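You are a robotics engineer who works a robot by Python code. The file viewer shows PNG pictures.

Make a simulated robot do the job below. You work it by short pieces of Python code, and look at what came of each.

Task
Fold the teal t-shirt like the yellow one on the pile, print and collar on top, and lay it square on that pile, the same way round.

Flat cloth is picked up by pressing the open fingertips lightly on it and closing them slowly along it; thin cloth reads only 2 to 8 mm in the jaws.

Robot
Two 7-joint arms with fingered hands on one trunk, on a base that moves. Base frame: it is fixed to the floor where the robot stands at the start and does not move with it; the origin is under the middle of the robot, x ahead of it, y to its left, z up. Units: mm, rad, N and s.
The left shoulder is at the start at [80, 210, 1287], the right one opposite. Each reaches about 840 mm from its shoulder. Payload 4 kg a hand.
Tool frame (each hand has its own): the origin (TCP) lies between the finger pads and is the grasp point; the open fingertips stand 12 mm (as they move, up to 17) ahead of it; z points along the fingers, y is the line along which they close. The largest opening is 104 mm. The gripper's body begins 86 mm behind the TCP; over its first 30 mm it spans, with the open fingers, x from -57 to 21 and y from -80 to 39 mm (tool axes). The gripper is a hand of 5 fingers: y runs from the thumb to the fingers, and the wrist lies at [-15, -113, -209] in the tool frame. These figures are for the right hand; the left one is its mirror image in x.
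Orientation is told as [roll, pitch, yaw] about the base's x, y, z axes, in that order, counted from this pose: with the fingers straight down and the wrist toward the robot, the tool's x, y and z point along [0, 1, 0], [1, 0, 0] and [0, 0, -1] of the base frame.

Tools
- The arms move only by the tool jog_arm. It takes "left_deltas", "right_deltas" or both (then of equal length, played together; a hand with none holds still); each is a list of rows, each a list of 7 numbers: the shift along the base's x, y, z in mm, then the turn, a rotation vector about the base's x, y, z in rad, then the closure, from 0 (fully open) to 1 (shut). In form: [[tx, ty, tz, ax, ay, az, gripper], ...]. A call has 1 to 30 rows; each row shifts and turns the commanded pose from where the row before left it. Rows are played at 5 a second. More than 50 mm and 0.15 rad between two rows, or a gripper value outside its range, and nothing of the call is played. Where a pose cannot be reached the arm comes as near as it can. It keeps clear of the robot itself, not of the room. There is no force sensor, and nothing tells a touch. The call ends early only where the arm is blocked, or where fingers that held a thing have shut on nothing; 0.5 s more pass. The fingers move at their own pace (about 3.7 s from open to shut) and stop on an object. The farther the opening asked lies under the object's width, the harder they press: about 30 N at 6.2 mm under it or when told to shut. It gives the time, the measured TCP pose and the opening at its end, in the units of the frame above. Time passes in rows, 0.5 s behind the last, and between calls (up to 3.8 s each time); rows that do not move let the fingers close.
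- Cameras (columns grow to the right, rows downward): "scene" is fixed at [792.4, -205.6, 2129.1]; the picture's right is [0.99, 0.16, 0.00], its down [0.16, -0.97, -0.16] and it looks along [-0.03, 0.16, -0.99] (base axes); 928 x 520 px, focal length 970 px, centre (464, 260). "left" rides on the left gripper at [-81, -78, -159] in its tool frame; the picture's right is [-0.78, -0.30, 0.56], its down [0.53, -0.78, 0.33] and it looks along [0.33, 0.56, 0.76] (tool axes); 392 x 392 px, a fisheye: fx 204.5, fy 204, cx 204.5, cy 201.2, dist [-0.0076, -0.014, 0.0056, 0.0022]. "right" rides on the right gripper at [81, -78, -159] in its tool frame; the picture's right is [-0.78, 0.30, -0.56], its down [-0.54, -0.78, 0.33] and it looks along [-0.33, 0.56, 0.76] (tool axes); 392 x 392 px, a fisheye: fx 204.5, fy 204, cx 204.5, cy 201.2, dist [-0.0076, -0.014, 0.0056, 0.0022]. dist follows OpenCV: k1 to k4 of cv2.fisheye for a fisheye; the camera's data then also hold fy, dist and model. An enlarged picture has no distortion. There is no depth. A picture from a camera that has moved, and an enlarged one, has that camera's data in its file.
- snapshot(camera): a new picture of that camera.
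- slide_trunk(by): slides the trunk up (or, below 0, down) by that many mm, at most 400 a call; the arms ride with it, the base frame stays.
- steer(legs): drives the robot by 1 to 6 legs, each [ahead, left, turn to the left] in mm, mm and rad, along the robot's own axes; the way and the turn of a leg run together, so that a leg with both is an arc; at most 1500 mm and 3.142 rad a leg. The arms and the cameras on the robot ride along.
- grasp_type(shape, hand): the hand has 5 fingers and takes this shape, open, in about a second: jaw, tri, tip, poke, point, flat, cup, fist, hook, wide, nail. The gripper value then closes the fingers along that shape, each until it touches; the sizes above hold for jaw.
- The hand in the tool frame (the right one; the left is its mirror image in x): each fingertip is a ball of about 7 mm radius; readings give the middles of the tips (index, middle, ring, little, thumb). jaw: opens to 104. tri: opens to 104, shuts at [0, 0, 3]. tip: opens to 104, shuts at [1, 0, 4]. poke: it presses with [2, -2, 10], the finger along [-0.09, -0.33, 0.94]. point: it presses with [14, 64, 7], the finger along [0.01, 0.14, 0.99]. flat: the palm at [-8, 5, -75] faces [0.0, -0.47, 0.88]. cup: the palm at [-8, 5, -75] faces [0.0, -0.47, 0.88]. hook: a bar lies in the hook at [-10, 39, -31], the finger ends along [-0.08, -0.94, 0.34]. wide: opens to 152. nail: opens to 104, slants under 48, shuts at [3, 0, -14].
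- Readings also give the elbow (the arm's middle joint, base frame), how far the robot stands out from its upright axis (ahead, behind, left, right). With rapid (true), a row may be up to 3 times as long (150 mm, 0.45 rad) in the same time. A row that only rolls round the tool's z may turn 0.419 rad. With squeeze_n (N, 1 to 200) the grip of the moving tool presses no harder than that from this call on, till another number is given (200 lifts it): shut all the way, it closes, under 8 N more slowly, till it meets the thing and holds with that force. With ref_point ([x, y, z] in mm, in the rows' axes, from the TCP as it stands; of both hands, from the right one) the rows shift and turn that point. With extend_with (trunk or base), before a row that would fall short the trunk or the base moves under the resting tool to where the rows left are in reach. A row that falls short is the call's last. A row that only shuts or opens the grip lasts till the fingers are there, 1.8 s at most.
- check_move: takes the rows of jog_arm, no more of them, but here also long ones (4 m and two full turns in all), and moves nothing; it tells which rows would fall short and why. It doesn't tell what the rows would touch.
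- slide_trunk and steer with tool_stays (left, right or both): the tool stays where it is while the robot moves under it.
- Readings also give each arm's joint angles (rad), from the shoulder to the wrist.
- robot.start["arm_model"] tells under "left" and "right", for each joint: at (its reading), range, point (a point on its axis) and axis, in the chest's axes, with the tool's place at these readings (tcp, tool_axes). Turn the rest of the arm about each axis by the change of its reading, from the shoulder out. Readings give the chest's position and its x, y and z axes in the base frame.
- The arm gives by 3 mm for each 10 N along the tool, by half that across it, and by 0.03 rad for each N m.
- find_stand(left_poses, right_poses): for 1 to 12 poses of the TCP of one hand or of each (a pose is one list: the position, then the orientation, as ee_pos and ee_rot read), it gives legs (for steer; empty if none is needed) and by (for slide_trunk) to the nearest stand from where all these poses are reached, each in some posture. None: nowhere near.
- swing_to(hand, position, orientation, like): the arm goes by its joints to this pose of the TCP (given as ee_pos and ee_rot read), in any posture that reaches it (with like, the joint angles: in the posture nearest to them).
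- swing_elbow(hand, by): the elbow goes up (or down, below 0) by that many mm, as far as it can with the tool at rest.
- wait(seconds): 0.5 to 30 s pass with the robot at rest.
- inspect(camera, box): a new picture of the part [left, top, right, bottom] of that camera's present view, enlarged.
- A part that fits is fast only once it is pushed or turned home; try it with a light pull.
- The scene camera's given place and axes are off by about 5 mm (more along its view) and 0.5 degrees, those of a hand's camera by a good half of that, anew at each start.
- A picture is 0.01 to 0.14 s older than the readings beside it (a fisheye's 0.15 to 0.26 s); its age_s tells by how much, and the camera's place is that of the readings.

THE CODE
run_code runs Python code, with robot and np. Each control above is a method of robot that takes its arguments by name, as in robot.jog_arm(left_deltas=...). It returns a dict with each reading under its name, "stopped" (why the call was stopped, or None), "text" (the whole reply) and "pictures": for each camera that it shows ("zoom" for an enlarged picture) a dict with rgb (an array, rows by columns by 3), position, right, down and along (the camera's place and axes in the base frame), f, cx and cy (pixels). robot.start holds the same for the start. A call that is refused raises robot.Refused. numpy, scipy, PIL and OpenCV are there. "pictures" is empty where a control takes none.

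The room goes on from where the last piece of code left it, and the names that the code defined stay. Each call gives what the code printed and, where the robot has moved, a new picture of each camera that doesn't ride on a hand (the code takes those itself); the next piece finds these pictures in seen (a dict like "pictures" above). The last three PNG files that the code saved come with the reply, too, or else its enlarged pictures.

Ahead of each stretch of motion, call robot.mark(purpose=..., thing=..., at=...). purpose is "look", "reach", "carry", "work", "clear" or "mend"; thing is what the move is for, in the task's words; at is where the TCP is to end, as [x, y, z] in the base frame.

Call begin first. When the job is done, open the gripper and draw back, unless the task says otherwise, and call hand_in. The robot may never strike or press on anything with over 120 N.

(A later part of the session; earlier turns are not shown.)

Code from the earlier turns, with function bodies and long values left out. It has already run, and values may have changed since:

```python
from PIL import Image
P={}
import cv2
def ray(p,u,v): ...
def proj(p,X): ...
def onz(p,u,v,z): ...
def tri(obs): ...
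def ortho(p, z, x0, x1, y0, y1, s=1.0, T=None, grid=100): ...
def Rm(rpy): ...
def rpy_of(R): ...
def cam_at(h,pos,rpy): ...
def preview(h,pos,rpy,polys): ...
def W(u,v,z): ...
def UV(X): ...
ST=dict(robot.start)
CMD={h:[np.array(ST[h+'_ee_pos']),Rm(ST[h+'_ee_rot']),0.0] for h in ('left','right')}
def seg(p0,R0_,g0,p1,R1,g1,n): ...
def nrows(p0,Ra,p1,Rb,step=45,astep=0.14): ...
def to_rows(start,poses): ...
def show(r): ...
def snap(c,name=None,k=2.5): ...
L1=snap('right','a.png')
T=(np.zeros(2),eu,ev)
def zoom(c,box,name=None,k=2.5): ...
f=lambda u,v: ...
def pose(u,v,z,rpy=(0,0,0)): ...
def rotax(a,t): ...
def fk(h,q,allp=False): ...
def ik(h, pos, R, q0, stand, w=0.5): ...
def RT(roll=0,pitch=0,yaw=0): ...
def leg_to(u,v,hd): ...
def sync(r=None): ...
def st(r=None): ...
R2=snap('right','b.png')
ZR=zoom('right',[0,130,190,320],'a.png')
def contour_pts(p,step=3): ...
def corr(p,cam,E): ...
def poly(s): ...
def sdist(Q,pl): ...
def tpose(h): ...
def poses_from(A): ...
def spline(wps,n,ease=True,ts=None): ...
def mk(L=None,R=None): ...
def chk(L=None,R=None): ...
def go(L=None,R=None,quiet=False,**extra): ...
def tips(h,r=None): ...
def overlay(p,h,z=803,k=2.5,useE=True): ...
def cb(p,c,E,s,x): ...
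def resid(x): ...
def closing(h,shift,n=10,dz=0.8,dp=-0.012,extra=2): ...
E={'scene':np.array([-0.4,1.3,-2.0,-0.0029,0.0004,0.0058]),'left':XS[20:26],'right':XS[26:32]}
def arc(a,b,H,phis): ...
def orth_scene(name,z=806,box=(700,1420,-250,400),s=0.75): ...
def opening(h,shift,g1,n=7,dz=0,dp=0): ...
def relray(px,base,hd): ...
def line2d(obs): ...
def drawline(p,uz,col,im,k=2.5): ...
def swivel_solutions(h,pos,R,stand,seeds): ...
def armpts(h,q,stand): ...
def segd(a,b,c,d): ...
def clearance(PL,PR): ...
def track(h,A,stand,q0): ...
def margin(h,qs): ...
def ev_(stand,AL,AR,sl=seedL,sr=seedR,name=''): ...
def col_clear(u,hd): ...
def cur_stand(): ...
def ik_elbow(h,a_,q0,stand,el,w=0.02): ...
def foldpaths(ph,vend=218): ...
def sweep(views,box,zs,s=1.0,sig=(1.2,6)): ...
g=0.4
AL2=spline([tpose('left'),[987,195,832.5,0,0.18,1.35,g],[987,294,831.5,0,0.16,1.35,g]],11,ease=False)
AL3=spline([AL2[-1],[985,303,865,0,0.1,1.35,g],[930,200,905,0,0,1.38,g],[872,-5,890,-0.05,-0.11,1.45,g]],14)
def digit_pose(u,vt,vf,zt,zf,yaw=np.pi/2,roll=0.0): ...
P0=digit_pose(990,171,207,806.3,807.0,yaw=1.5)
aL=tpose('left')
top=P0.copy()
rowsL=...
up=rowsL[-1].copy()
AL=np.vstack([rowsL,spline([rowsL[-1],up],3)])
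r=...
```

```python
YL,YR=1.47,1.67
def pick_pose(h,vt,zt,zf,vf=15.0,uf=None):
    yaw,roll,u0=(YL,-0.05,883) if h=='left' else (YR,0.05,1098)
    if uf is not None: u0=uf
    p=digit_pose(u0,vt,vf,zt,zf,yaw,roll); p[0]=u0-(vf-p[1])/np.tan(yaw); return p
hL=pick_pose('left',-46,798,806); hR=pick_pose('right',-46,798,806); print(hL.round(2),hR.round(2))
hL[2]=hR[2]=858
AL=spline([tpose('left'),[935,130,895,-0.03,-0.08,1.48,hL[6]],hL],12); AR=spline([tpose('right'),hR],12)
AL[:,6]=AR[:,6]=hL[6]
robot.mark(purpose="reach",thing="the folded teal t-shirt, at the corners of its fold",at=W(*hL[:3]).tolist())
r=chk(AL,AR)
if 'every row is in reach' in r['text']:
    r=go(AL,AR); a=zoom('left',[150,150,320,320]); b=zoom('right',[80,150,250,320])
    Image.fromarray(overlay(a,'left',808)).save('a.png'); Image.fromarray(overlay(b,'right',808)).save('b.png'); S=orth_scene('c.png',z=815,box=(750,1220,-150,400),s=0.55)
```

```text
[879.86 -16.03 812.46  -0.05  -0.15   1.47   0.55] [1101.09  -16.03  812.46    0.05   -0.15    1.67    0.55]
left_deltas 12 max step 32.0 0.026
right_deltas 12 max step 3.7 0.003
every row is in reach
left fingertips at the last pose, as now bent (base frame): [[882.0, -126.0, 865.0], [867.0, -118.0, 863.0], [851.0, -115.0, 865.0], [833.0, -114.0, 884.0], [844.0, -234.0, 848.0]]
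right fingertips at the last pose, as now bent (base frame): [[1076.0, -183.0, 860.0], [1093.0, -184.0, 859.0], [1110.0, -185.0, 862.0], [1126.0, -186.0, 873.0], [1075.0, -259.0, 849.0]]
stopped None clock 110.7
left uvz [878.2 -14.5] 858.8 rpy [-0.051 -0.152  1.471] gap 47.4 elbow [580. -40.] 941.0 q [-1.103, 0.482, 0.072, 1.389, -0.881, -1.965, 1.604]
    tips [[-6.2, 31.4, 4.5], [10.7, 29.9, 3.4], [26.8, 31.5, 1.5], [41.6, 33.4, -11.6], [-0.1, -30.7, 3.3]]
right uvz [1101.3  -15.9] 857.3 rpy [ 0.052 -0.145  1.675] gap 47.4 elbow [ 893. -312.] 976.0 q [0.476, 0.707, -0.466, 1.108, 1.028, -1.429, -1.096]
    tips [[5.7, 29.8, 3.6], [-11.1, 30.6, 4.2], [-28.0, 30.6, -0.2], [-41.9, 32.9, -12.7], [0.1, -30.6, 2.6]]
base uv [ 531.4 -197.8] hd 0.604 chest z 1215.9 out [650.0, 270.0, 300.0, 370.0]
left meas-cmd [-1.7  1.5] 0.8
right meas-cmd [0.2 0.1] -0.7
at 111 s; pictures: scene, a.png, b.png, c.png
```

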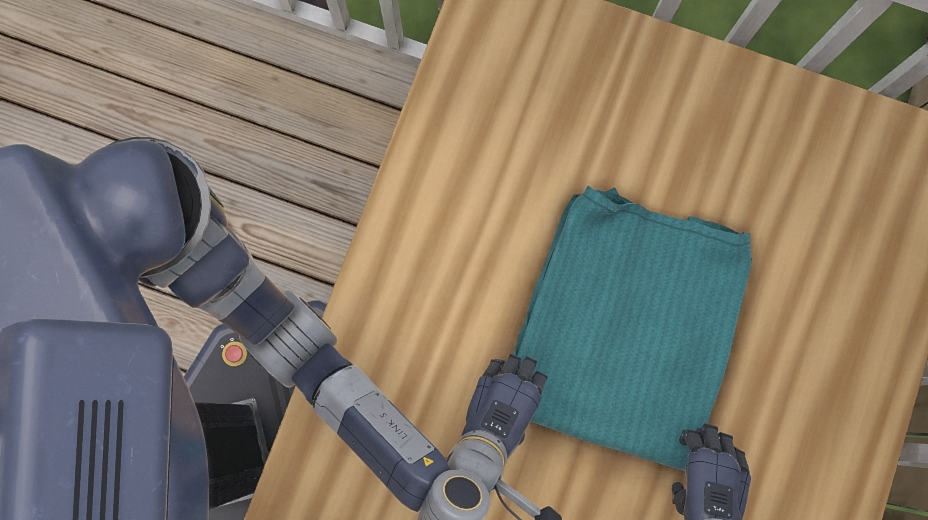

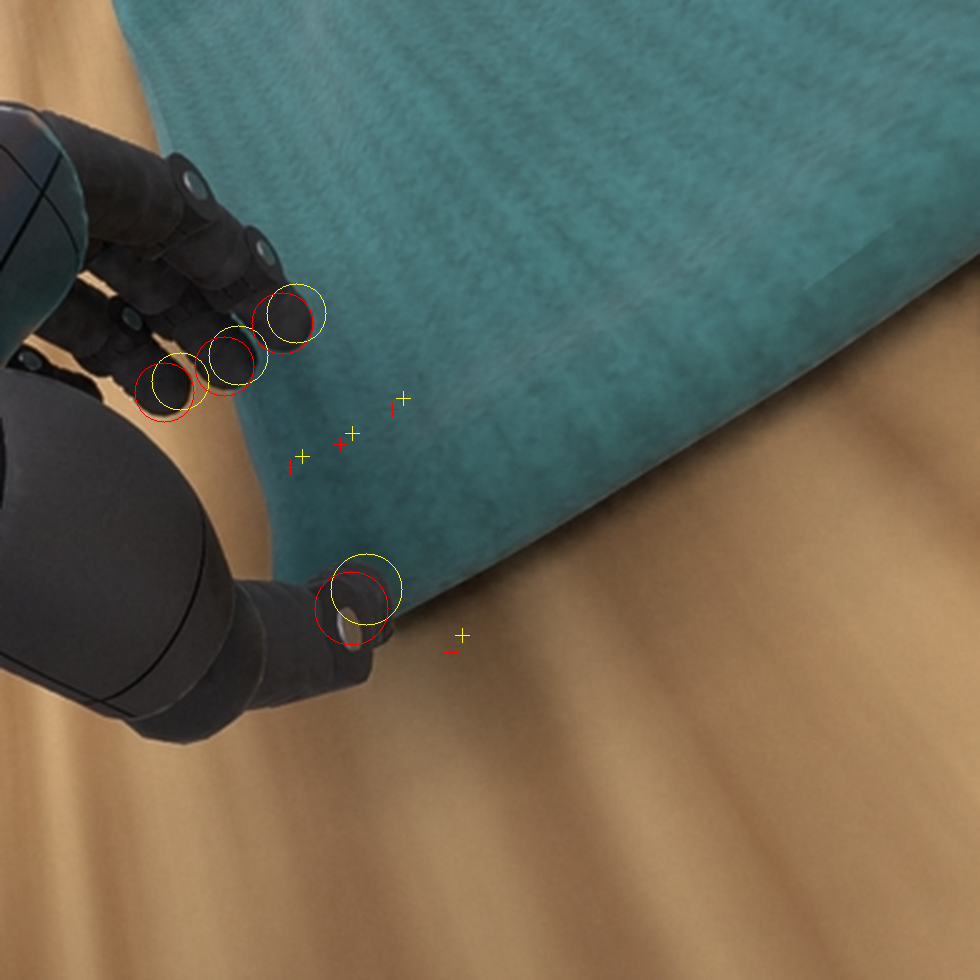

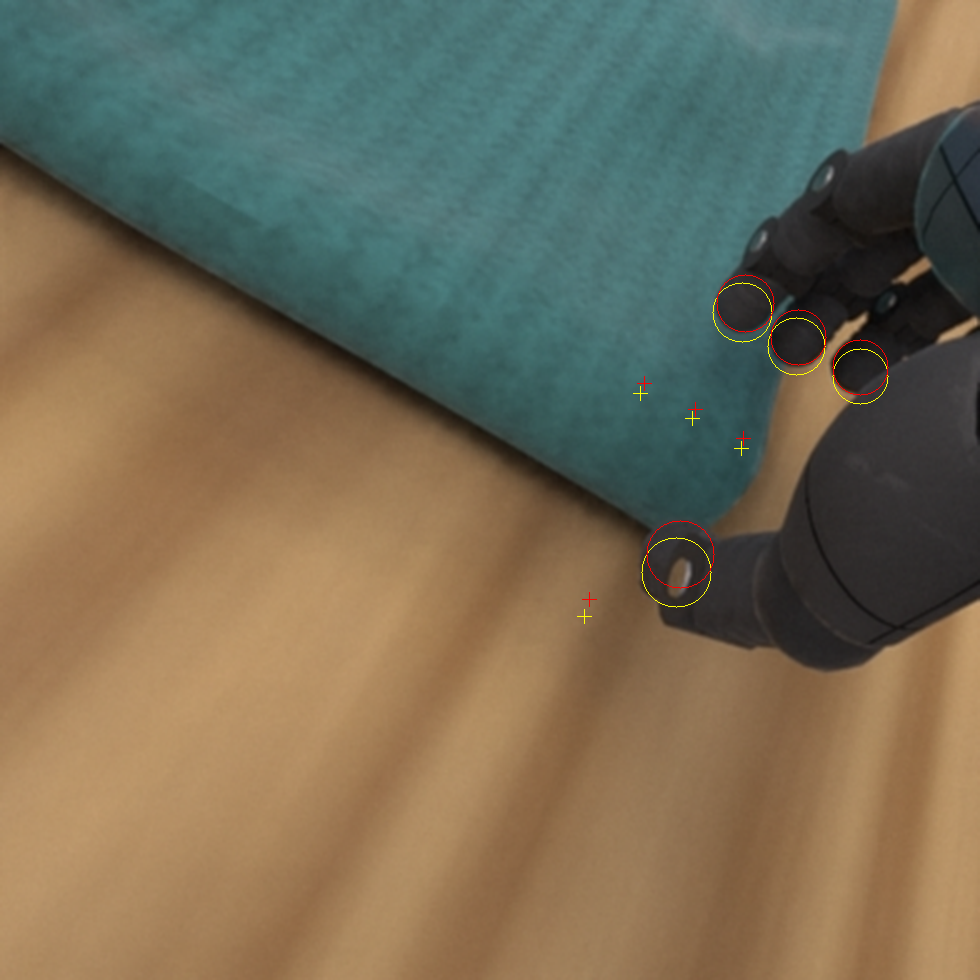

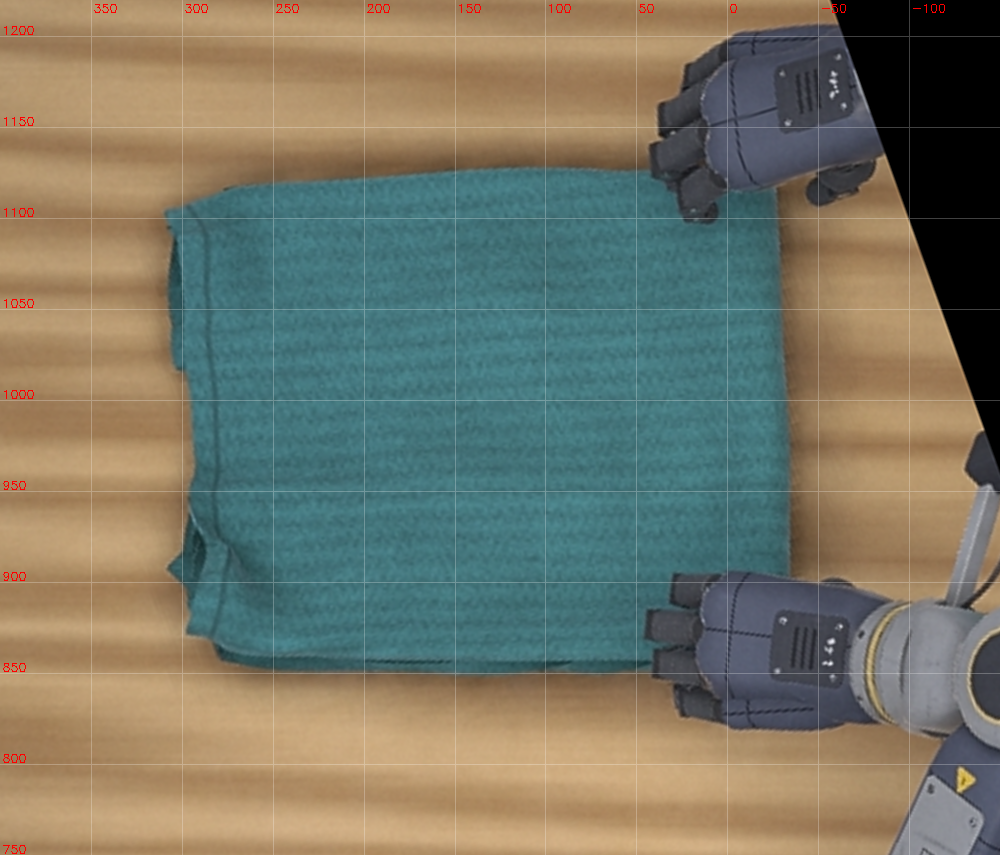

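```python
qa=corr(a,'left',E); qb=corr(b,'right',E)
for p in ((450,588),(700,437),(950,272)): print('L fold',UV(onz(qa,*f(*p),808)).round(1))
print('L side',UV(onz(qa,*f(272,540),818)).round(1))
for p in ((620,513),(400,380),(100,203)): print('R fold',UV(onz(qb,*f(*p),808)).round(1))
print('R side',UV(onz(qb,*f(770,430),818)).round(1))
PA=np.radians(11.4); pe=np.array([np.cos(PA),np.sin(PA)]); pn=np.array([-pe[1],pe[0]]); PC=np.array([866.,-670.])
def pair(c,z,yaw,pitch,half=111,toe=0.1,roll=0.05,g=1.0):
    n=np.array([-np.sin(yaw),np.cos(yaw)]); c=np.asarray(c,float)
    return np.r_[c+half*n,z,-roll,pitch,yaw-toe,g],np.r_[c-half*n,z,roll,pitch,yaw+toe,g]
def laypath(ss,zs,ps): 
    o=[pair(PC+s*pe,z,PA,p) for s,z,p in zip(ss,zs,ps)]; return np.array([x[0] for x in o]),np.array([x[1] for x in o])
ss=[-230,-150,-60,20,90,135,152]; zs=[1165,1125,1060,995,925,875,852]
sLo=[0.9,0.8,-1.0,2.0,0.8,-1.4,0]; sRo=[0.9,0.8,-1.0,2.0,0.8,-1.4,0]
for h,s in (('left',sLo),('right',sRo)): print(h,fk(h,s,True)[2][[3,5]].round())
for back,cz in ((530,1300),(540,1340),(520,1380),(480,1440)):
  for p0 in (-0.5,-0.8):
    bc=PC-back*pe; stand=(bc[0].round(),bc[1].round(),PA,cz)
    AL,AR=laypath(ss,zs,np.interp(range(7),[0,6],[p0,0]))
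    ql,qr=ev_(stand,AL[::-1],AR[::-1],[0,0.8,-0.3,1.0,0.3,-1.1,0],[0,0.8,-0.3,1.0,0.3,-1.1,0],name=f'p0={p0}'); print('     ',ql[-1].round(2),qr[-1].round(2))
```

```text
L fold [881.3 -31.7]
L fold [945.1 -32.4]
L fold [1002.5  -30.6]
L side [847.6  -1.9]
R fold [1101.6  -23. ]
R fold [1039.   -25.5]
R fold [967.1 -29.2]
R side [1127.9   17.8]
left [[ 193.  383. -216.]
 [ 365.  242.  -14.]]
right [[ 193. -383. -216.]
 [ 365. -243.  -14.]]
p0=-0.5 (np.float64(346.0), np.float64(-775.0), np.float64(0.19896753472735357), 1300) errL [ 0.  0.  0.  0.  0.  8. 56.] errR [ 0.  0.  0.  0.  0.  8. 56.] clear [ 44.  47.  49.  52.  54.  46. -18.]
   mL [0.04 1.27 2.   0.04 1.53 0.23 2.84] mR [0.57 1.3  1.69 0.04 1.61 0.04 2.69] elbow z 1000.0 1001.0
      [-1.83  0.4   0.56  2.53 -1.33 -1.78  0.15] [-1.3   0.34  0.01  2.53 -1.25 -1.97  0.21]
p0=-0.8 (np.float64(346.0), np.float64(-775.0), np.float64(0.19896753472735357), 1300) errL [ 0.  0.  0.  0.  0. 11. 36.] errR [ 0.  0.  0.  0.  0. 11. 36.] clear [44. 48. 52. 56. 59. 48.  7.]
   mL [1.06 0.04 1.66 0.04 1.92 1.04 1.53] mR [1.26 0.26 1.92 0.04 0.97 1.04 1.59] elbow z 1001.0 1001.0
      [-0.26 -1.11 -0.65  2.53  0.94  0.56 -1.47] [-0.61 -0.9  -0.58  2.53 -1.89 -0.89  1.41]
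p0=-0.5 (np.float64(337.0), np.float64(-777.0), np.float64(0.19896753472735357), 1340) errL [ 0.  0.  0.  0.  0.  0. 48.] errR [ 0.  0.  0.  0.  0.  0. 47.] clear [ 44.  47.  49.  52.  54.  56. -48.]
   mL [1.52 0.04 1.49 0.04 1.53 0.72 2.6 ] mR [1.75 0.4  1.49 0.04 1.55 0.72 2.46] elbow z 1040.0 1040.0
      [ 0.35 -1.11 -1.08  2.53 -1.34 -0.52  0.41] [ 0.12 -0.75 -1.08  2.53 -1.32 -0.93  0.54]
p0=-0.8 (np.float64(337.0), np.float64(-777.0), np.float64(0.19896753472735357), 1340) errL [ 0.  0.  0.  0.  0.  0. 14.] errR [ 0.  0.  0.  0.  0.  0. 14.] clear [44. 48. 52. 56. 59. 61. 48.]
   mL [1.02 0.24 2.24 0.04 1.23 1.11 1.54] mR [1.24 0.19 2.22 0.04 1.16 1.2  1.53] elbow z 1041.0 1041.0
      [-0.85 -0.91 -0.26  2.53 -1.63 -0.89  1.46] [-0.62 -0.96 -0.34  2.53 -1.7  -0.71  1.47]
p0=-0.5 (np.float64(356.0), np.float64(-773.0), np.float64(0.19896753472735357), 1380) errL [ 0.  0.  0.  0.  0.  0. 29.] errR [ 0.  0.  0.  0.  0.  0. 29.] clear [44. 47. 49. 52. 54. 56. 15.]
   mL [1.79 0.04 1.97 0.04 1.5  1.01 2.08] mR [1.79 0.05 1.96 0.04 1.5  1.01 2.09] elbow z 1081.0 1081.0
      [-0.08 -1.11 -0.6   2.53 -1.37 -0.42  0.92] [-0.08 -1.11 -0.61  2.53 -1.36 -0.44  0.92]
p0=-0.8 (np.float64(356.0), np.float64(-773.0), np.float64(0.19896753472735357), 1380) errL [0. 0. 0. 0. 0. 0. 0.] errR [0. 0. 0. 0. 0. 0. 0.] clear [44. 48. 52. 56. 59. 61. 63.]
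   mL [1.32 0.04 2.23 0.1  1.64 1.34 1.61] mR [1.1  0.11 2.24 0.1  1.09 1.2  1.35] elbow z 1080.0 1080.0
      [-0.54 -1.11 -0.33  2.47  1.23  0.61 -1.4 ] [-0.76 -1.04 -0.3   2.47 -1.77 -0.81  1.65]
p0=-0.5 (np.float64(395.0), np.float64(-765.0), np.float64(0.19896753472735357), 1440) errL [0. 0. 0. 0. 0. 0. 0.] errR [0. 0. 0. 0. 0. 0. 0.] clear [44. 47. 49. 52. 54. 56. 58.]
   mL [1.2  0.04 2.18 0.09 1.39 1.24 1.59] mR [1.21 0.04 2.18 0.09 1.39 1.24 1.6 ] elbow z 1141.0 1141.0
      [-0.67 -1.11 -0.38  2.48 -1.47 -0.77  1.41] [-0.66 -1.11 -0.39  2.48 -1.47 -0.76  1.4 ]
p0=-0.8 (np.float64(395.0), np.float64(-765.0), np.float64(0.19896753472735357), 1440) errL [0. 0. 0. 0. 0. 0. 0.] errR [0. 0. 0. 0. 0. 0. 0.] clear [44. 48. 52. 56. 59. 61. 63.]
   mL [1.12 0.04 2.2  0.25 1.79 1.09 1.86] mR [1.12 0.04 2.2  0.24 1.79 1.09 1.86] elbow z 1143.0 1142.0
      [-0.75 -1.11 -0.37  2.25  1.08  0.92 -1.15] [-0.74 -1.11 -0.37  2.25  1.07  0.91 -1.15]
at 111 s; pictures: none, as the robot has not moved
```

```python
stand=cur_stand()
c0=np.array([990,0.]); 
o=[pair(c0+[0,dv],z,np.pi/2,p) for dv,z,p in ((0,818,-0.22),(15,860,-0.3),(45,900,-0.42),(75,930,-0.5))]
AL=np.array([x[0] for x in o]); AR=np.array([x[1] for x in o])
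ql,qr=ev_(stand,AL,AR,ST['left_joint angles'],ST['right_joint angles'],name='lift'); print(ql.round(2),qr.round(2))
st2=(*stand[:3],stand[3]+170); hd=stand[2]; cend=np.array(stand[:2])+540*np.array([np.cos(hd),np.sin(hd)]); print(cend)
o=[pair(np.array([990,75.])+(cend-[990,75])*s,1100+95*min(1,2.2*s),np.pi/2+(hd-np.pi/2)*max(0,(s-0.15)/0.85),-0.5-0.15*s) for s in np.linspace(0,1,7)]
AL=np.array([x[0] for x in o]); AR=np.array([x[1] for x in o])
ql,qr=ev_(st2,AL,AR,ql[-1],qr[-1],name='turn'); print(ql.round(2),qr.round(2))
bc=PC-770*pe; AL,AR=laypath([-230,-150,-60],[1165,1125,1060],[-0.65,-0.55,-0.45]); ql,qr=ev_((*bc,PA,st2[3]),AL,AR,ql[-1],qr[-1],name='lay1')
bc=PC-510*pe; AL,AR=laypath([-60,20,90,135,152],[1060,995,925,875,852],[-0.45,-0.35,-0.2,-0.1,0]); ql,qr=ev_((*bc,PA,st2[3]),AL,AR,ql[-1],qr[-1],name='lay2'); print(ql.round(2))
```

```text
lift (np.float64(531.3824562350856), np.float64(-197.83302354654373), np.float64(0.6044955592153876), 1215.9) errL [0. 0. 0. 0.] errR [0. 0. 0. 0.] clear [51. 49. 51. 58.]
   mL [0.79 1.58 2.48 1.08 1.67 0.05 1.29] mR [1.44 1.42 2.16 0.94 1.64 0.65 1.76] elbow z 935.0 969.0
[[-1.08  0.43  0.05  1.28 -0.89 -1.87  1.71]
 [-1.04  0.45 -0.    1.36 -0.98 -1.94  1.61]
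 [-0.98  0.45 -0.05  1.42 -1.11 -1.96  1.49]
 [-0.91  0.44 -0.08  1.48 -1.2  -1.94  1.39]] [[ 0.42  0.66 -0.4   0.98  1.07 -1.32 -1.25]
 [ 0.4   0.68 -0.35  1.04  1.11 -1.36 -1.2 ]
 [ 0.34  0.71 -0.28  1.04  1.18 -1.34 -1.2 ]
 [ 0.28  0.75 -0.23  1.02  1.22 -1.31 -1.19]]
[975.68846211 109.07441062]
turn (np.float64(531.3824562350856), np.float64(-197.83302354654373), np.float64(0.6044955592153876), 1385.9) errL [0. 0. 0. 0. 0. 0. 0.] errR [0. 0. 0. 0. 0. 0. 0.] clear [58. 59. 59. 60. 60. 60. 61.]
   mL [0.96 1.32 2.43 0.46 1.63 0.05 1.61] mR [1.6  1.34 2.36 0.5  1.65 0.67 1.81] elbow z 1087.0 1088.0
[[-0.9   0.44 -0.1   1.48 -1.19 -1.94  1.39]
 [-0.88  0.46 -0.12  1.56 -1.23 -1.95  1.27]
 [-0.79  0.39 -0.14  1.79 -1.19 -1.78  1.05]
 [-0.69  0.32 -0.12  1.97 -1.06 -1.58  0.85]
 [-0.57  0.22 -0.07  2.07 -0.83 -1.33  0.68]
 [-0.42  0.17 -0.    2.11 -0.5  -1.1   0.44]
 [-0.25  0.18  0.05  2.07 -0.07 -0.96  0.09]] [[ 0.26  0.75 -0.2   1.02  1.21 -1.32 -1.19]
 [ 0.25  0.76 -0.18  1.1   1.19 -1.34 -1.1 ]
 [ 0.26  0.65 -0.15  1.39  1.05 -1.27 -0.85]
 [ 0.24  0.55 -0.14  1.63  0.87 -1.21 -0.62]
 [ 0.19  0.41 -0.14  1.82  0.65 -1.11 -0.43]
 [ 0.09  0.28 -0.14  1.97  0.34 -1.01 -0.19]
 [-0.04  0.18 -0.18  2.07 -0.08 -0.96  0.14]]
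lay1 (np.float64(111.19119554127417), np.float64(-822.1961520919272), np.float64(0.19896753472735357), 1385.9) errL [0. 0. 0.] errR [0. 0. 0.] clear [61. 59. 57.]
   mL [1.63 1.26 2.52 0.54 2.78 1.17 2.89] mR [1.82 1.26 2.39 0.54 2.77 1.17 2.86] elbow z 1086.0 1086.0
lay2 (np.float64(366.06170094292185), np.float64(-770.8052435933544), np.float64(0.19896753472735357), 1385.9) errL [0. 0. 0. 0. 0.] errR [0. 0. 0. 0. 0.] clear [57. 55. 50. 47. 44.]
   mL [1.71 0.9  2.46 0.38 2.69 1.26 2.8 ] mR [1.76 0.9  2.38 0.38 2.7  1.26 2.83] elbow z 1086.0 1086.0
[[-0.16 -0.25 -0.11  2.08 -0.17 -0.75  0.21]
 [-0.12  0.03 -0.08  1.69 -0.06 -0.73  0.13]
 [-0.1   0.33 -0.07  1.21  0.   -0.69  0.09]
 [-0.11  0.57 -0.07  0.76  0.04 -0.58  0.06]
 [-0.12  0.76 -0.05  0.41  0.07 -0.53  0.04]]
at 111 s; pictures: none, as the robot has not moved
```

```python
ims=[]
for p in (L1,R2,ZR,P['right']):
    im=ortho(corr(p,'right',E),0,-500,900,-1700,-200,3.0,T,200)
    for s in (770,510):
        bc=PC-s*pe; cv2.circle(im,(int((-200-bc[1])/3),int((900-bc[0])/3)),int(290/3),(255,0,0),1)
    ims.append(im)
Image.fromarray(np.vstack([np.hstack(ims[:2]),np.hstack(ims[2:])])).save('a.png')
```

```text
at 111 s; pictures: a.png
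```

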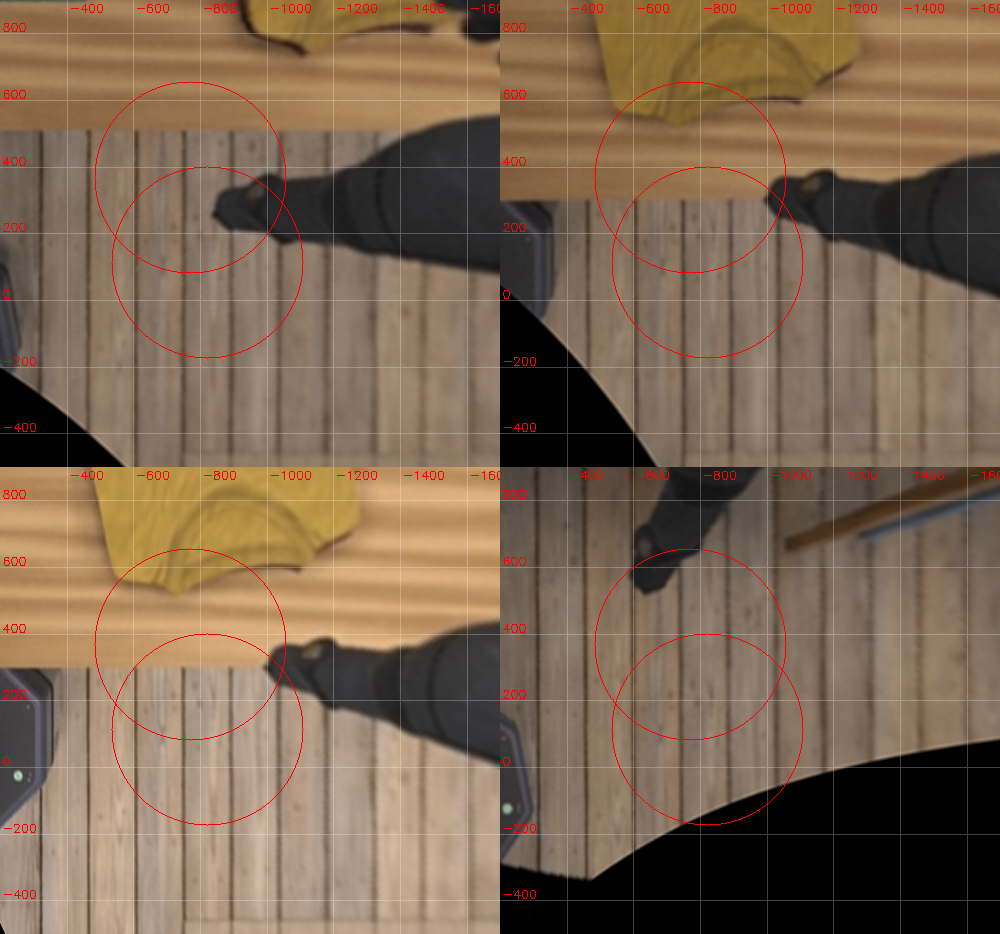

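```python
VF={'left':11.0,'right':17.0}; UF={'left':884.0,'right':1098.0}
dL=pick_pose('left',VF['left']-61,798.3,806.3,VF['left'],UF['left']); dR=pick_pose('right',VF['right']-61,799.0,807.0,VF['right'],UF['right'])
AL=spline([tpose('left'),dL],6); AR=spline([tpose('right'),dR],6)
r=go(AL,AR); print([ (h,(tips(h)[:,2]-7).round(1)) for h in ('left','right')])
a=zoom('left',[150,150,320,320],'a.png'); b=zoom('right',[80,150,250,320],'b.png')
```

```text
stopped None clock 112.5
left uvz [879. -19.] 816.5 rpy [-0.054 -0.152  1.471] gap 47.4 elbow [571. -38.] 937.0 q [-1.114, 0.45, 0.079, 1.285, -0.845, -1.878, 1.717]
    tips [[-6.2, 31.4, 4.5], [10.8, 30.5, 4.0], [26.6, 31.1, 0.4], [41.6, 33.4, -11.6], [0.1, -29.8, 2.8]]
right uvz [1101.   -13.7] 815.7 rpy [ 0.051 -0.148  1.666] gap 47.7 elbow [ 885. -311.] 970.0 q [0.459, 0.67, -0.461, 1.011, 1.03, -1.342, -1.189]
    tips [[5.7, 29.8, 3.6], [-11.1, 30.6, 4.2], [-28.0, 30.6, -0.2], [-41.9, 32.9, -12.7], [0.4, -32.1, 2.8]]
base uv [ 531.4 -197.8] hd 0.604 chest z 1216.1 out [650.0, 270.0, 300.0, 370.0]
left meas-cmd [-1.8  1. ] 3.7
right meas-cmd [-0.1  0.3] 2.2
[('left', array([810.1, 809.6, 812.4, 823.8, 802.2])), ('right', array([809.8, 808.5, 812. , 824. , 801.2]))]
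at 113 s; pictures: scene, a.png, b.png
```

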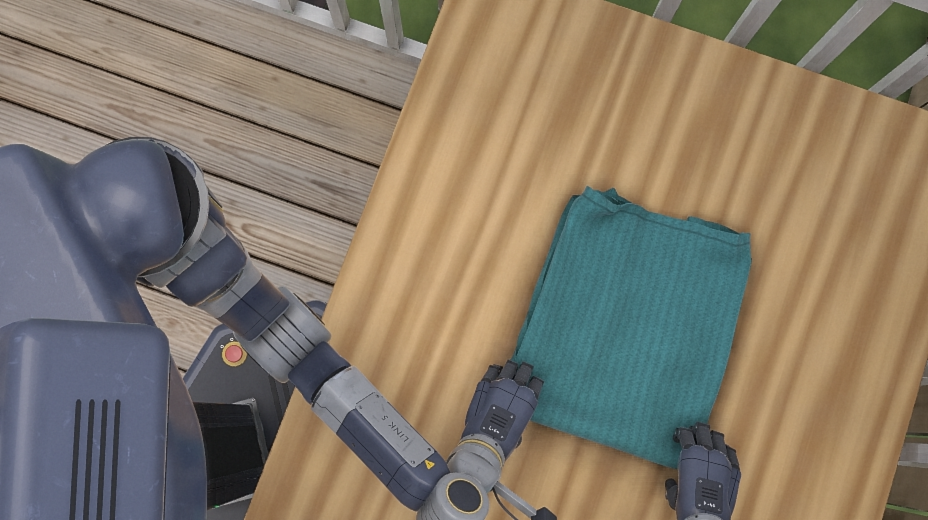

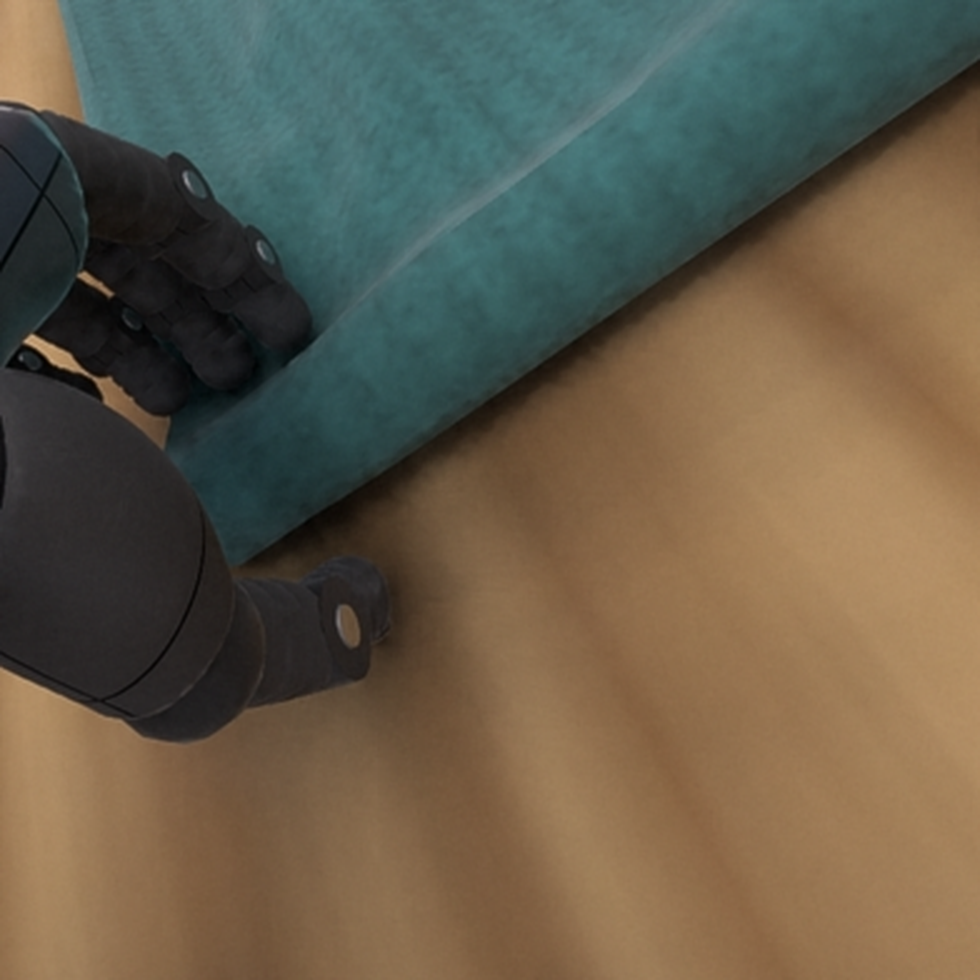

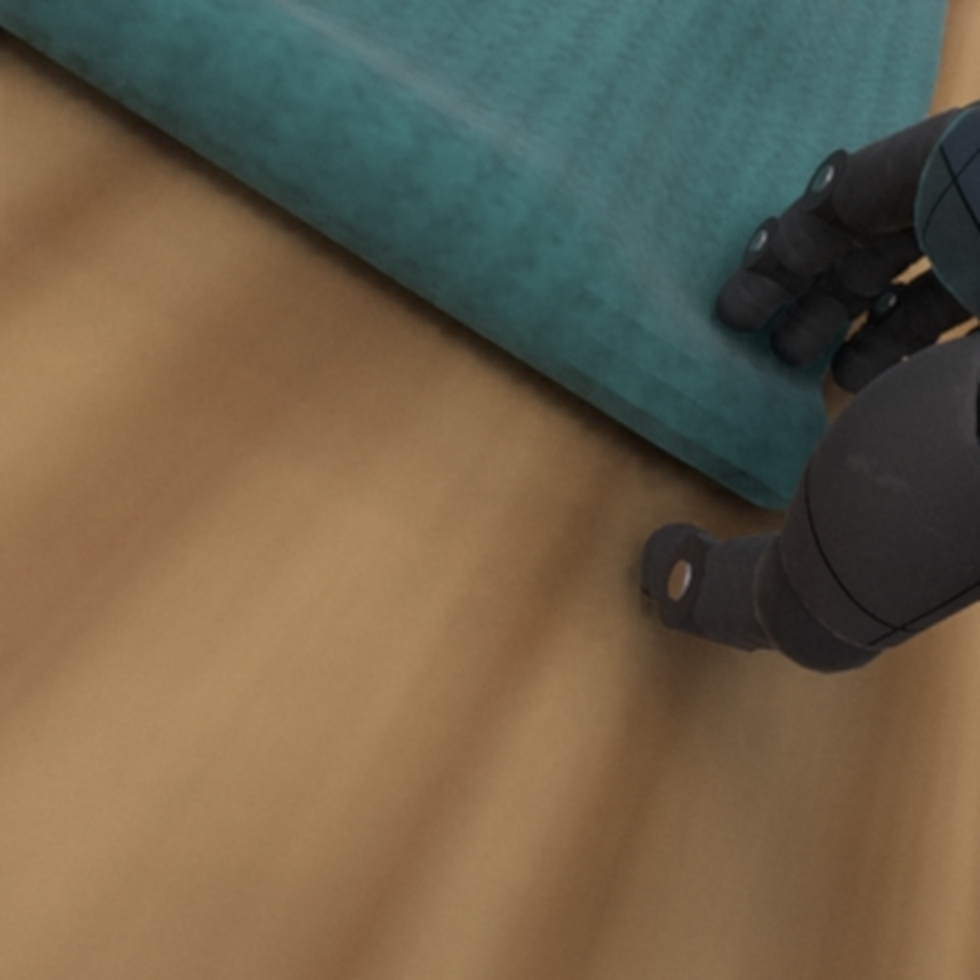

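```python
def pinch_rows(h,z0):
    vf=VF[h]; out=[]
    for s,zt in zip(np.linspace(56.6,26,8),np.linspace(799.3,801.5,8)):
        out.append(pick_pose(h,vf-s,zt+z0,806.6+z0,vf,UF[h]))
    for g_ in (0.94,1,1,1):
        p=out[-1].copy(); p[6]=g_; out.append(p)
    return np.array(out)
AL=pinch_rows('left',0); AR=pinch_rows('right',0.5); print(AL.round(2))
r=go(AL,AR,squeeze_n=20)
a=zoom('left',[150,150,320,320],'a.png'); b=zoom('right',[80,150,250,320],'b.png'); S=orth_scene('c.png',z=815,box=(750,1220,-150,400),s=0.55)
```

```text
[[881.08 -17.83 813.41  -0.05  -0.15   1.47   0.59]
 [881.3  -15.66 813.56  -0.05  -0.16   1.47   0.63]
 [881.52 -13.5  813.72  -0.05  -0.17   1.47   0.67]
 [881.74 -11.35 813.87  -0.05  -0.17   1.47   0.72]
 [881.96  -9.21 814.02  -0.05  -0.19   1.47   0.76]
 [882.17  -7.07 814.17  -0.05  -0.2    1.47   0.8 ]
 [882.39  -4.95 814.31  -0.05  -0.22   1.47   0.84]
 [882.6   -2.85 814.45  -0.05  -0.24   1.47   0.88]
 [882.6   -2.85 814.45  -0.05  -0.24   1.47   0.94]
 [882.6   -2.85 814.45  -0.05  -0.24   1.47   1.  ]
 [882.6   -2.85 814.45  -0.05  -0.24   1.47   1.  ]
 [882.6   -2.85 814.45  -0.05  -0.24   1.47   1.  ]]
stopped None clock 115.8
left uvz [881.2  -2.5] 817.7 rpy [-0.052 -0.246  1.466] gap 10.5 elbow [569. -34.] 936.0 q [-1.096, 0.438, 0.052, 1.255, -0.922, -1.868, 1.719]
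    tips [[-5.8, 13.7, 3.7], [10.9, 13.3, 4.5], [28.4, 9.2, 0.7], [42.2, 9.8, -11.5], [-1.7, -4.4, 0.0]]
right uvz [1100.2    3.3] 817.0 rpy [ 0.045 -0.246  1.666] gap 11.5 elbow [ 880. -307.] 967.0 q [0.436, 0.654, -0.422, 0.981, 1.105, -1.295, -1.258]
    tips [[5.1, 13.5, 4.0], [-10.9, 11.5, 4.4], [-27.6, 6.6, 0.3], [-41.4, 9.1, -11.6], [1.0, -4.7, -0.1]]
base uv [ 531.4 -197.8] hd 0.604 chest z 1215.9 out [650.0, 270.0, 300.0, 370.0]
left meas-cmd [-1.4  0.3] 3.3
right meas-cmd [0.8 0.2] 2.1
at 116 s; pictures: scene, a.png, b.png, c.png
```

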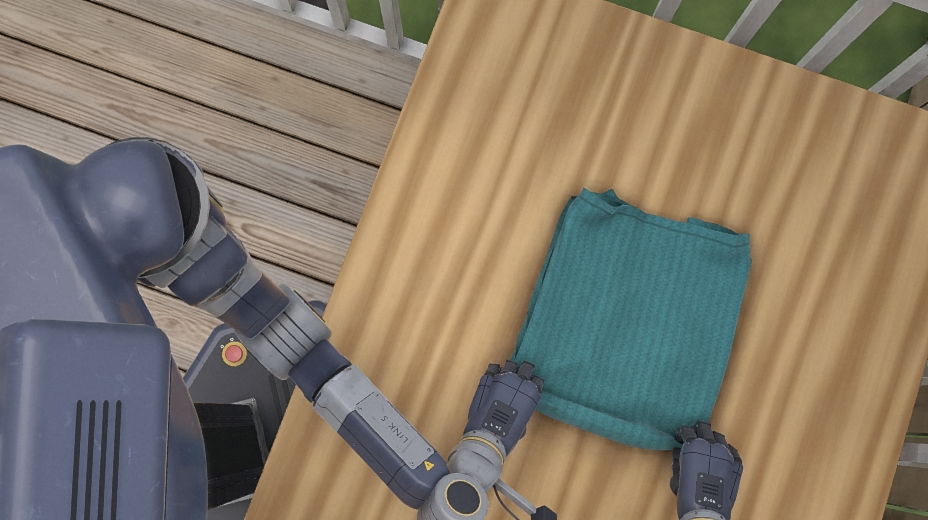

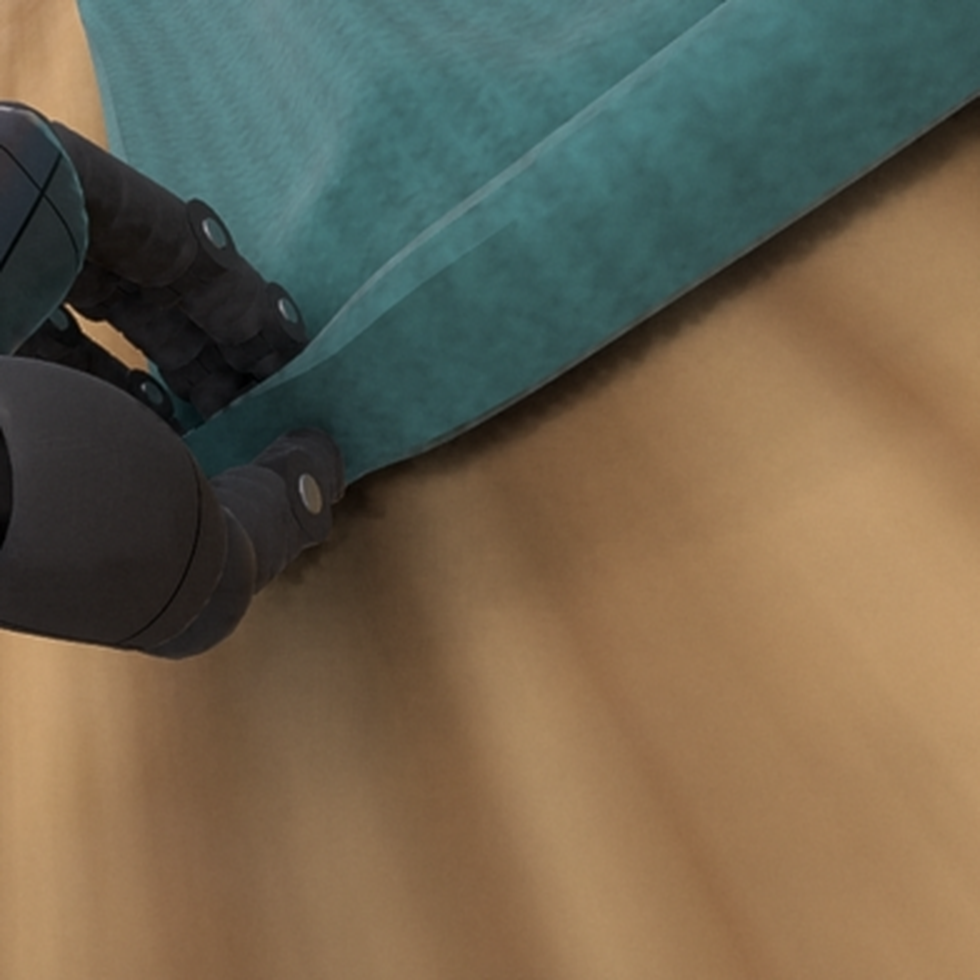

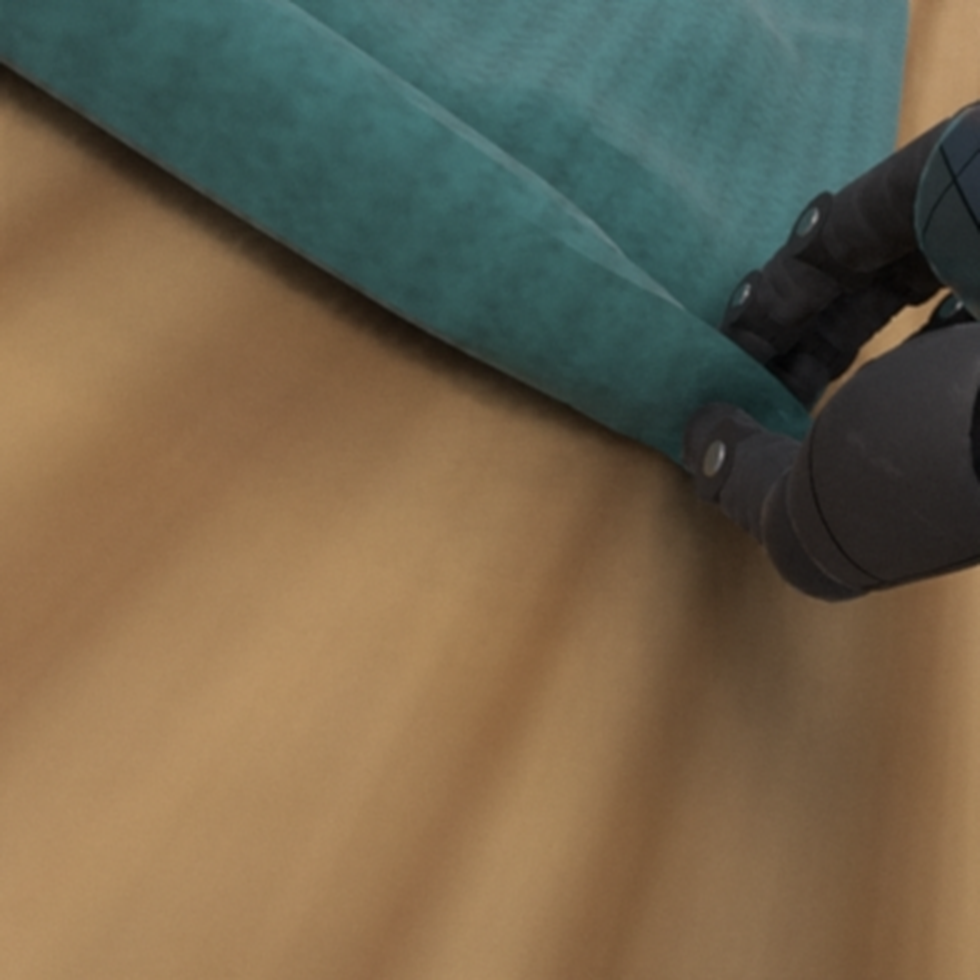

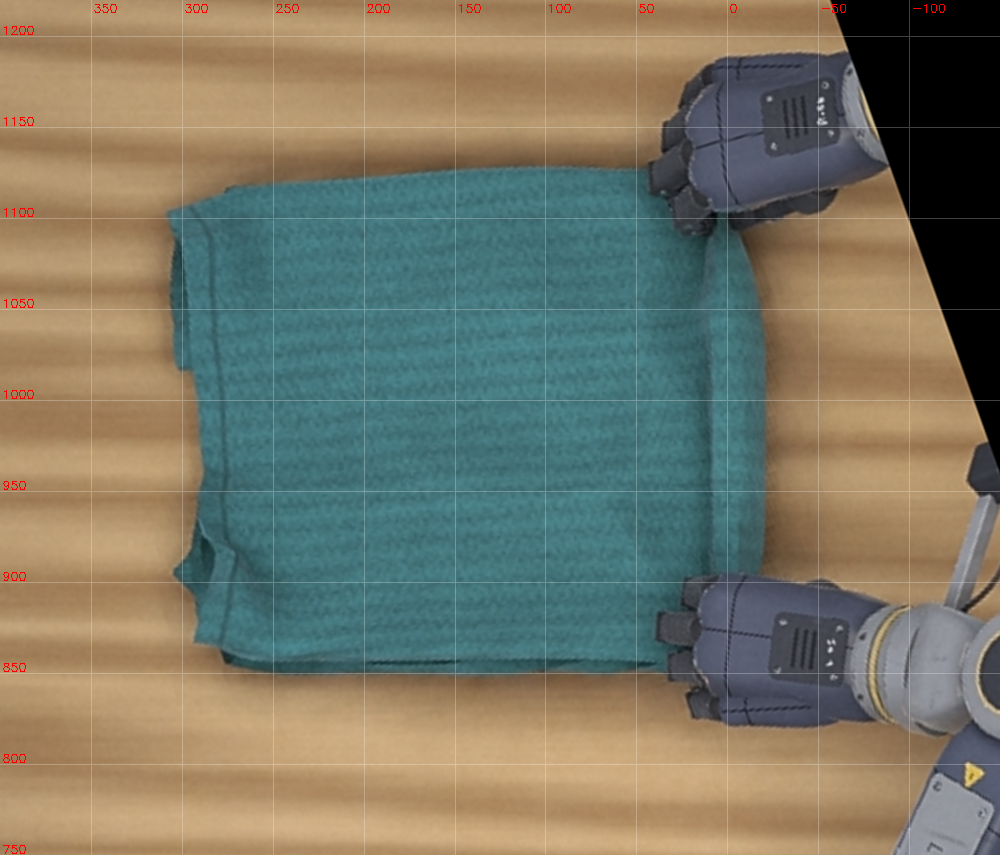

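```python
aL=tpose('left'); aR=tpose('right'); aL[2]+=2; aR[2]+=2
def lifted(a_,dv,z,p): q=a_.copy(); q[1]+=dv; q[2]=z; q[4]=p; return q
AL=spline([aL,lifted(aL,10,860,-0.32),lifted(aL,35,900,-0.43),lifted(aL,65,930,-0.52)],10); AR=spline([aR,lifted(aR,9,860,-0.32),lifted(aR,33,900,-0.43),lifted(aR,62,930,-0.52)],10)
robot.mark(purpose="carry",thing="the folded teal t-shirt, onto the pile",at=W(*(PC+152*pe),852).tolist())
r=chk(AL,AR)
if 'every row is in reach' in r['text']:
    r=go(AL,AR); snap('left','a.png'); snap('right','b.png')
```

```text
left_deltas 10 max step 16.6 0.04
right_deltas 10 max step 16.4 0.04
every row is in reach
left fingertips at the last pose, as now bent (base frame): [[886.0, -90.0, 934.0], [870.0, -86.0, 933.0], [853.0, -85.0, 933.0], [837.0, -87.0, 944.0], [878.0, -106.0, 929.0]]
right fingertips at the last pose, as now bent (base frame): [[1089.0, -127.0, 933.0], [1104.0, -130.0, 931.0], [1121.0, -137.0, 932.0], [1135.0, -142.0, 943.0], [1090.0, -146.0, 927.0]]
stopped None clock 118.3
left uvz [880.7  64.2] 930.6 rpy [-0.049 -0.522  1.469] gap 7.4 elbow [580. -22.] 937.0 q [-0.974, 0.456, -0.052, 1.456, -1.234, -1.946, 1.398]
    tips [[-4.4, 13.9, 5.0], [11.2, 11.6, 4.2], [27.2, 6.9, 0.9], [42.2, 8.6, -11.8], [-1.7, -4.4, 0.0]]
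right uvz [1099.7   65.7] 929.7 rpy [ 0.049 -0.518  1.673] gap 5.9 elbow [ 896. -288.] 980.0 q [0.361, 0.737, -0.34, 1.058, 1.309, -1.29, -1.183]
    tips [[6.0, 12.4, 5.2], [-11.7, 11.0, 4.1], [-26.3, 5.1, 1.4], [-42.1, 5.6, -12.1], [2.2, -5.0, 1.5]]
base uv [ 531.4 -197.8] hd 0.604 chest z 1215.3 out [680.0, 270.0, 300.0, 350.0]
left meas-cmd [-1.9  2. ] 0.6
right meas-cmd [0.3 0.6] -0.3
at 120 s; pictures: scene, a.png, b.png
```

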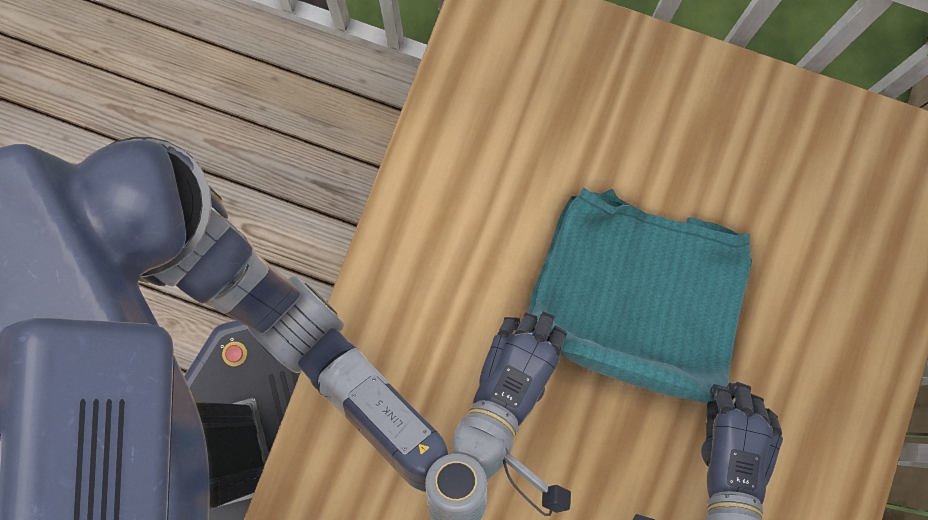

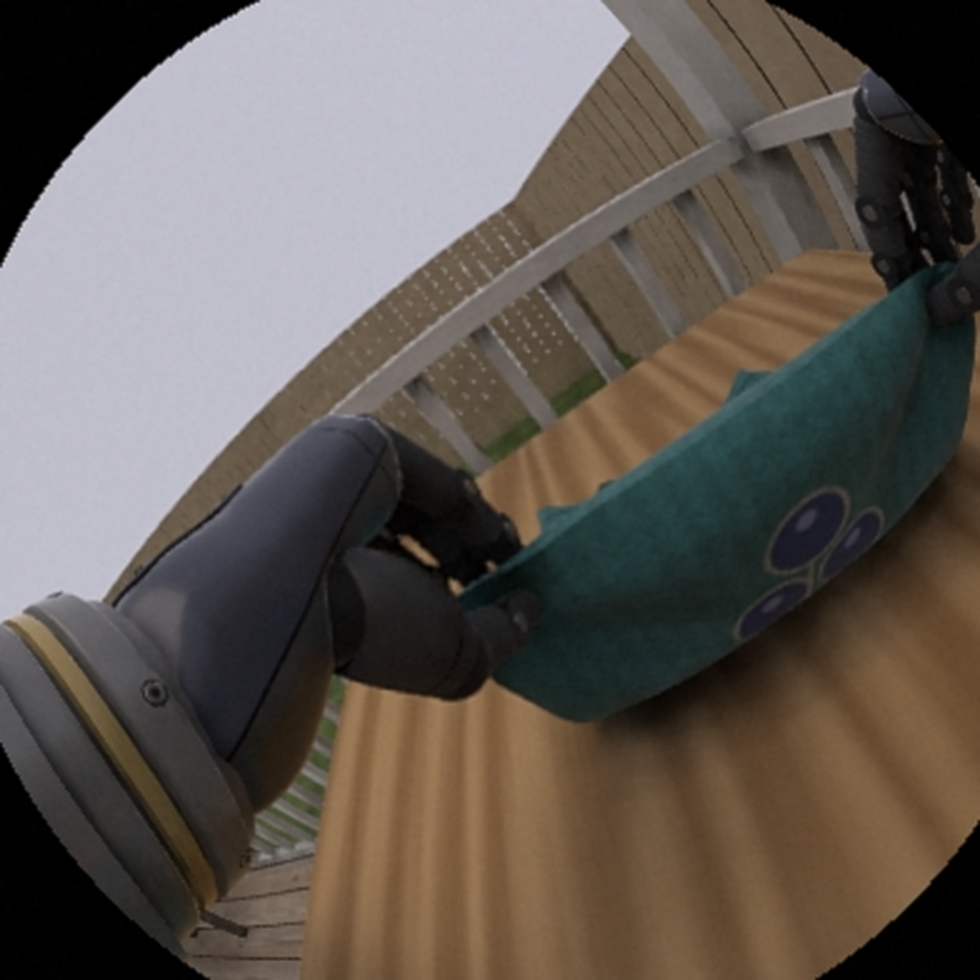

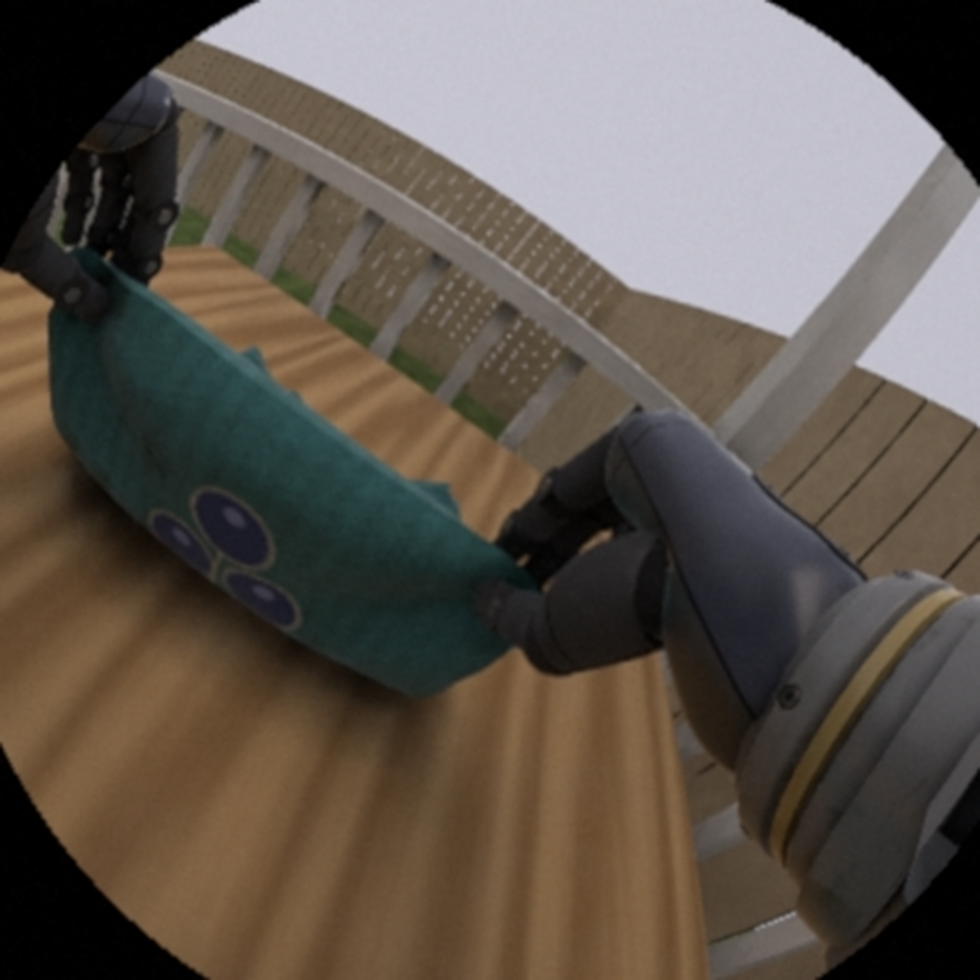

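```python
r=robot.slide_trunk(by=170); ST.update(r)
for h in ('left','right'): CMD[h][0]=CMD[h][0]+np.array([0,0,170.])
st(); print(tpose('left').round(2),tpose('right').round(2)); snap('left','a.png'); snap('right','b.png')
```

```text
stopped None clock 122.4
left uvz [881.5  63.5] 1099.9 rpy [-0.049 -0.522  1.469] gap 7.4 elbow [580. -25.] 1107.0 q [-0.995, 0.456, -0.023, 1.452, -1.246, -1.939, 1.396]
    tips [[-4.4, 13.9, 5.0], [11.2, 11.6, 4.2], [27.2, 6.9, 0.9], [42.2, 8.6, -11.8], [-1.7, -4.4, 0.0]]
right uvz [1099.8   65.6] 1098.3 rpy [ 0.049 -0.518  1.673] gap 2.8 elbow [ 896. -289.] 1150.0 q [0.365, 0.733, -0.347, 1.061, 1.312, -1.286, -1.183]
    tips [[7.4, 13.8, 5.0], [-11.2, 11.8, 4.3], [-27.7, 3.2, 0.8], [-42.1, 5.3, -12.4], [4.4, -5.8, 2.3]]
base uv [ 531.4 -197.8] hd 0.604 chest z 1385.0 out [680.0, 270.0, 300.0, 350.0]
[ 882.6    62.15 1100.     -0.05   -0.52    1.47    1.  ] [1099.38   65.15 1100.      0.05   -0.52    1.67    1.  ]
at 123 s; pictures: scene, a.png, b.png
```

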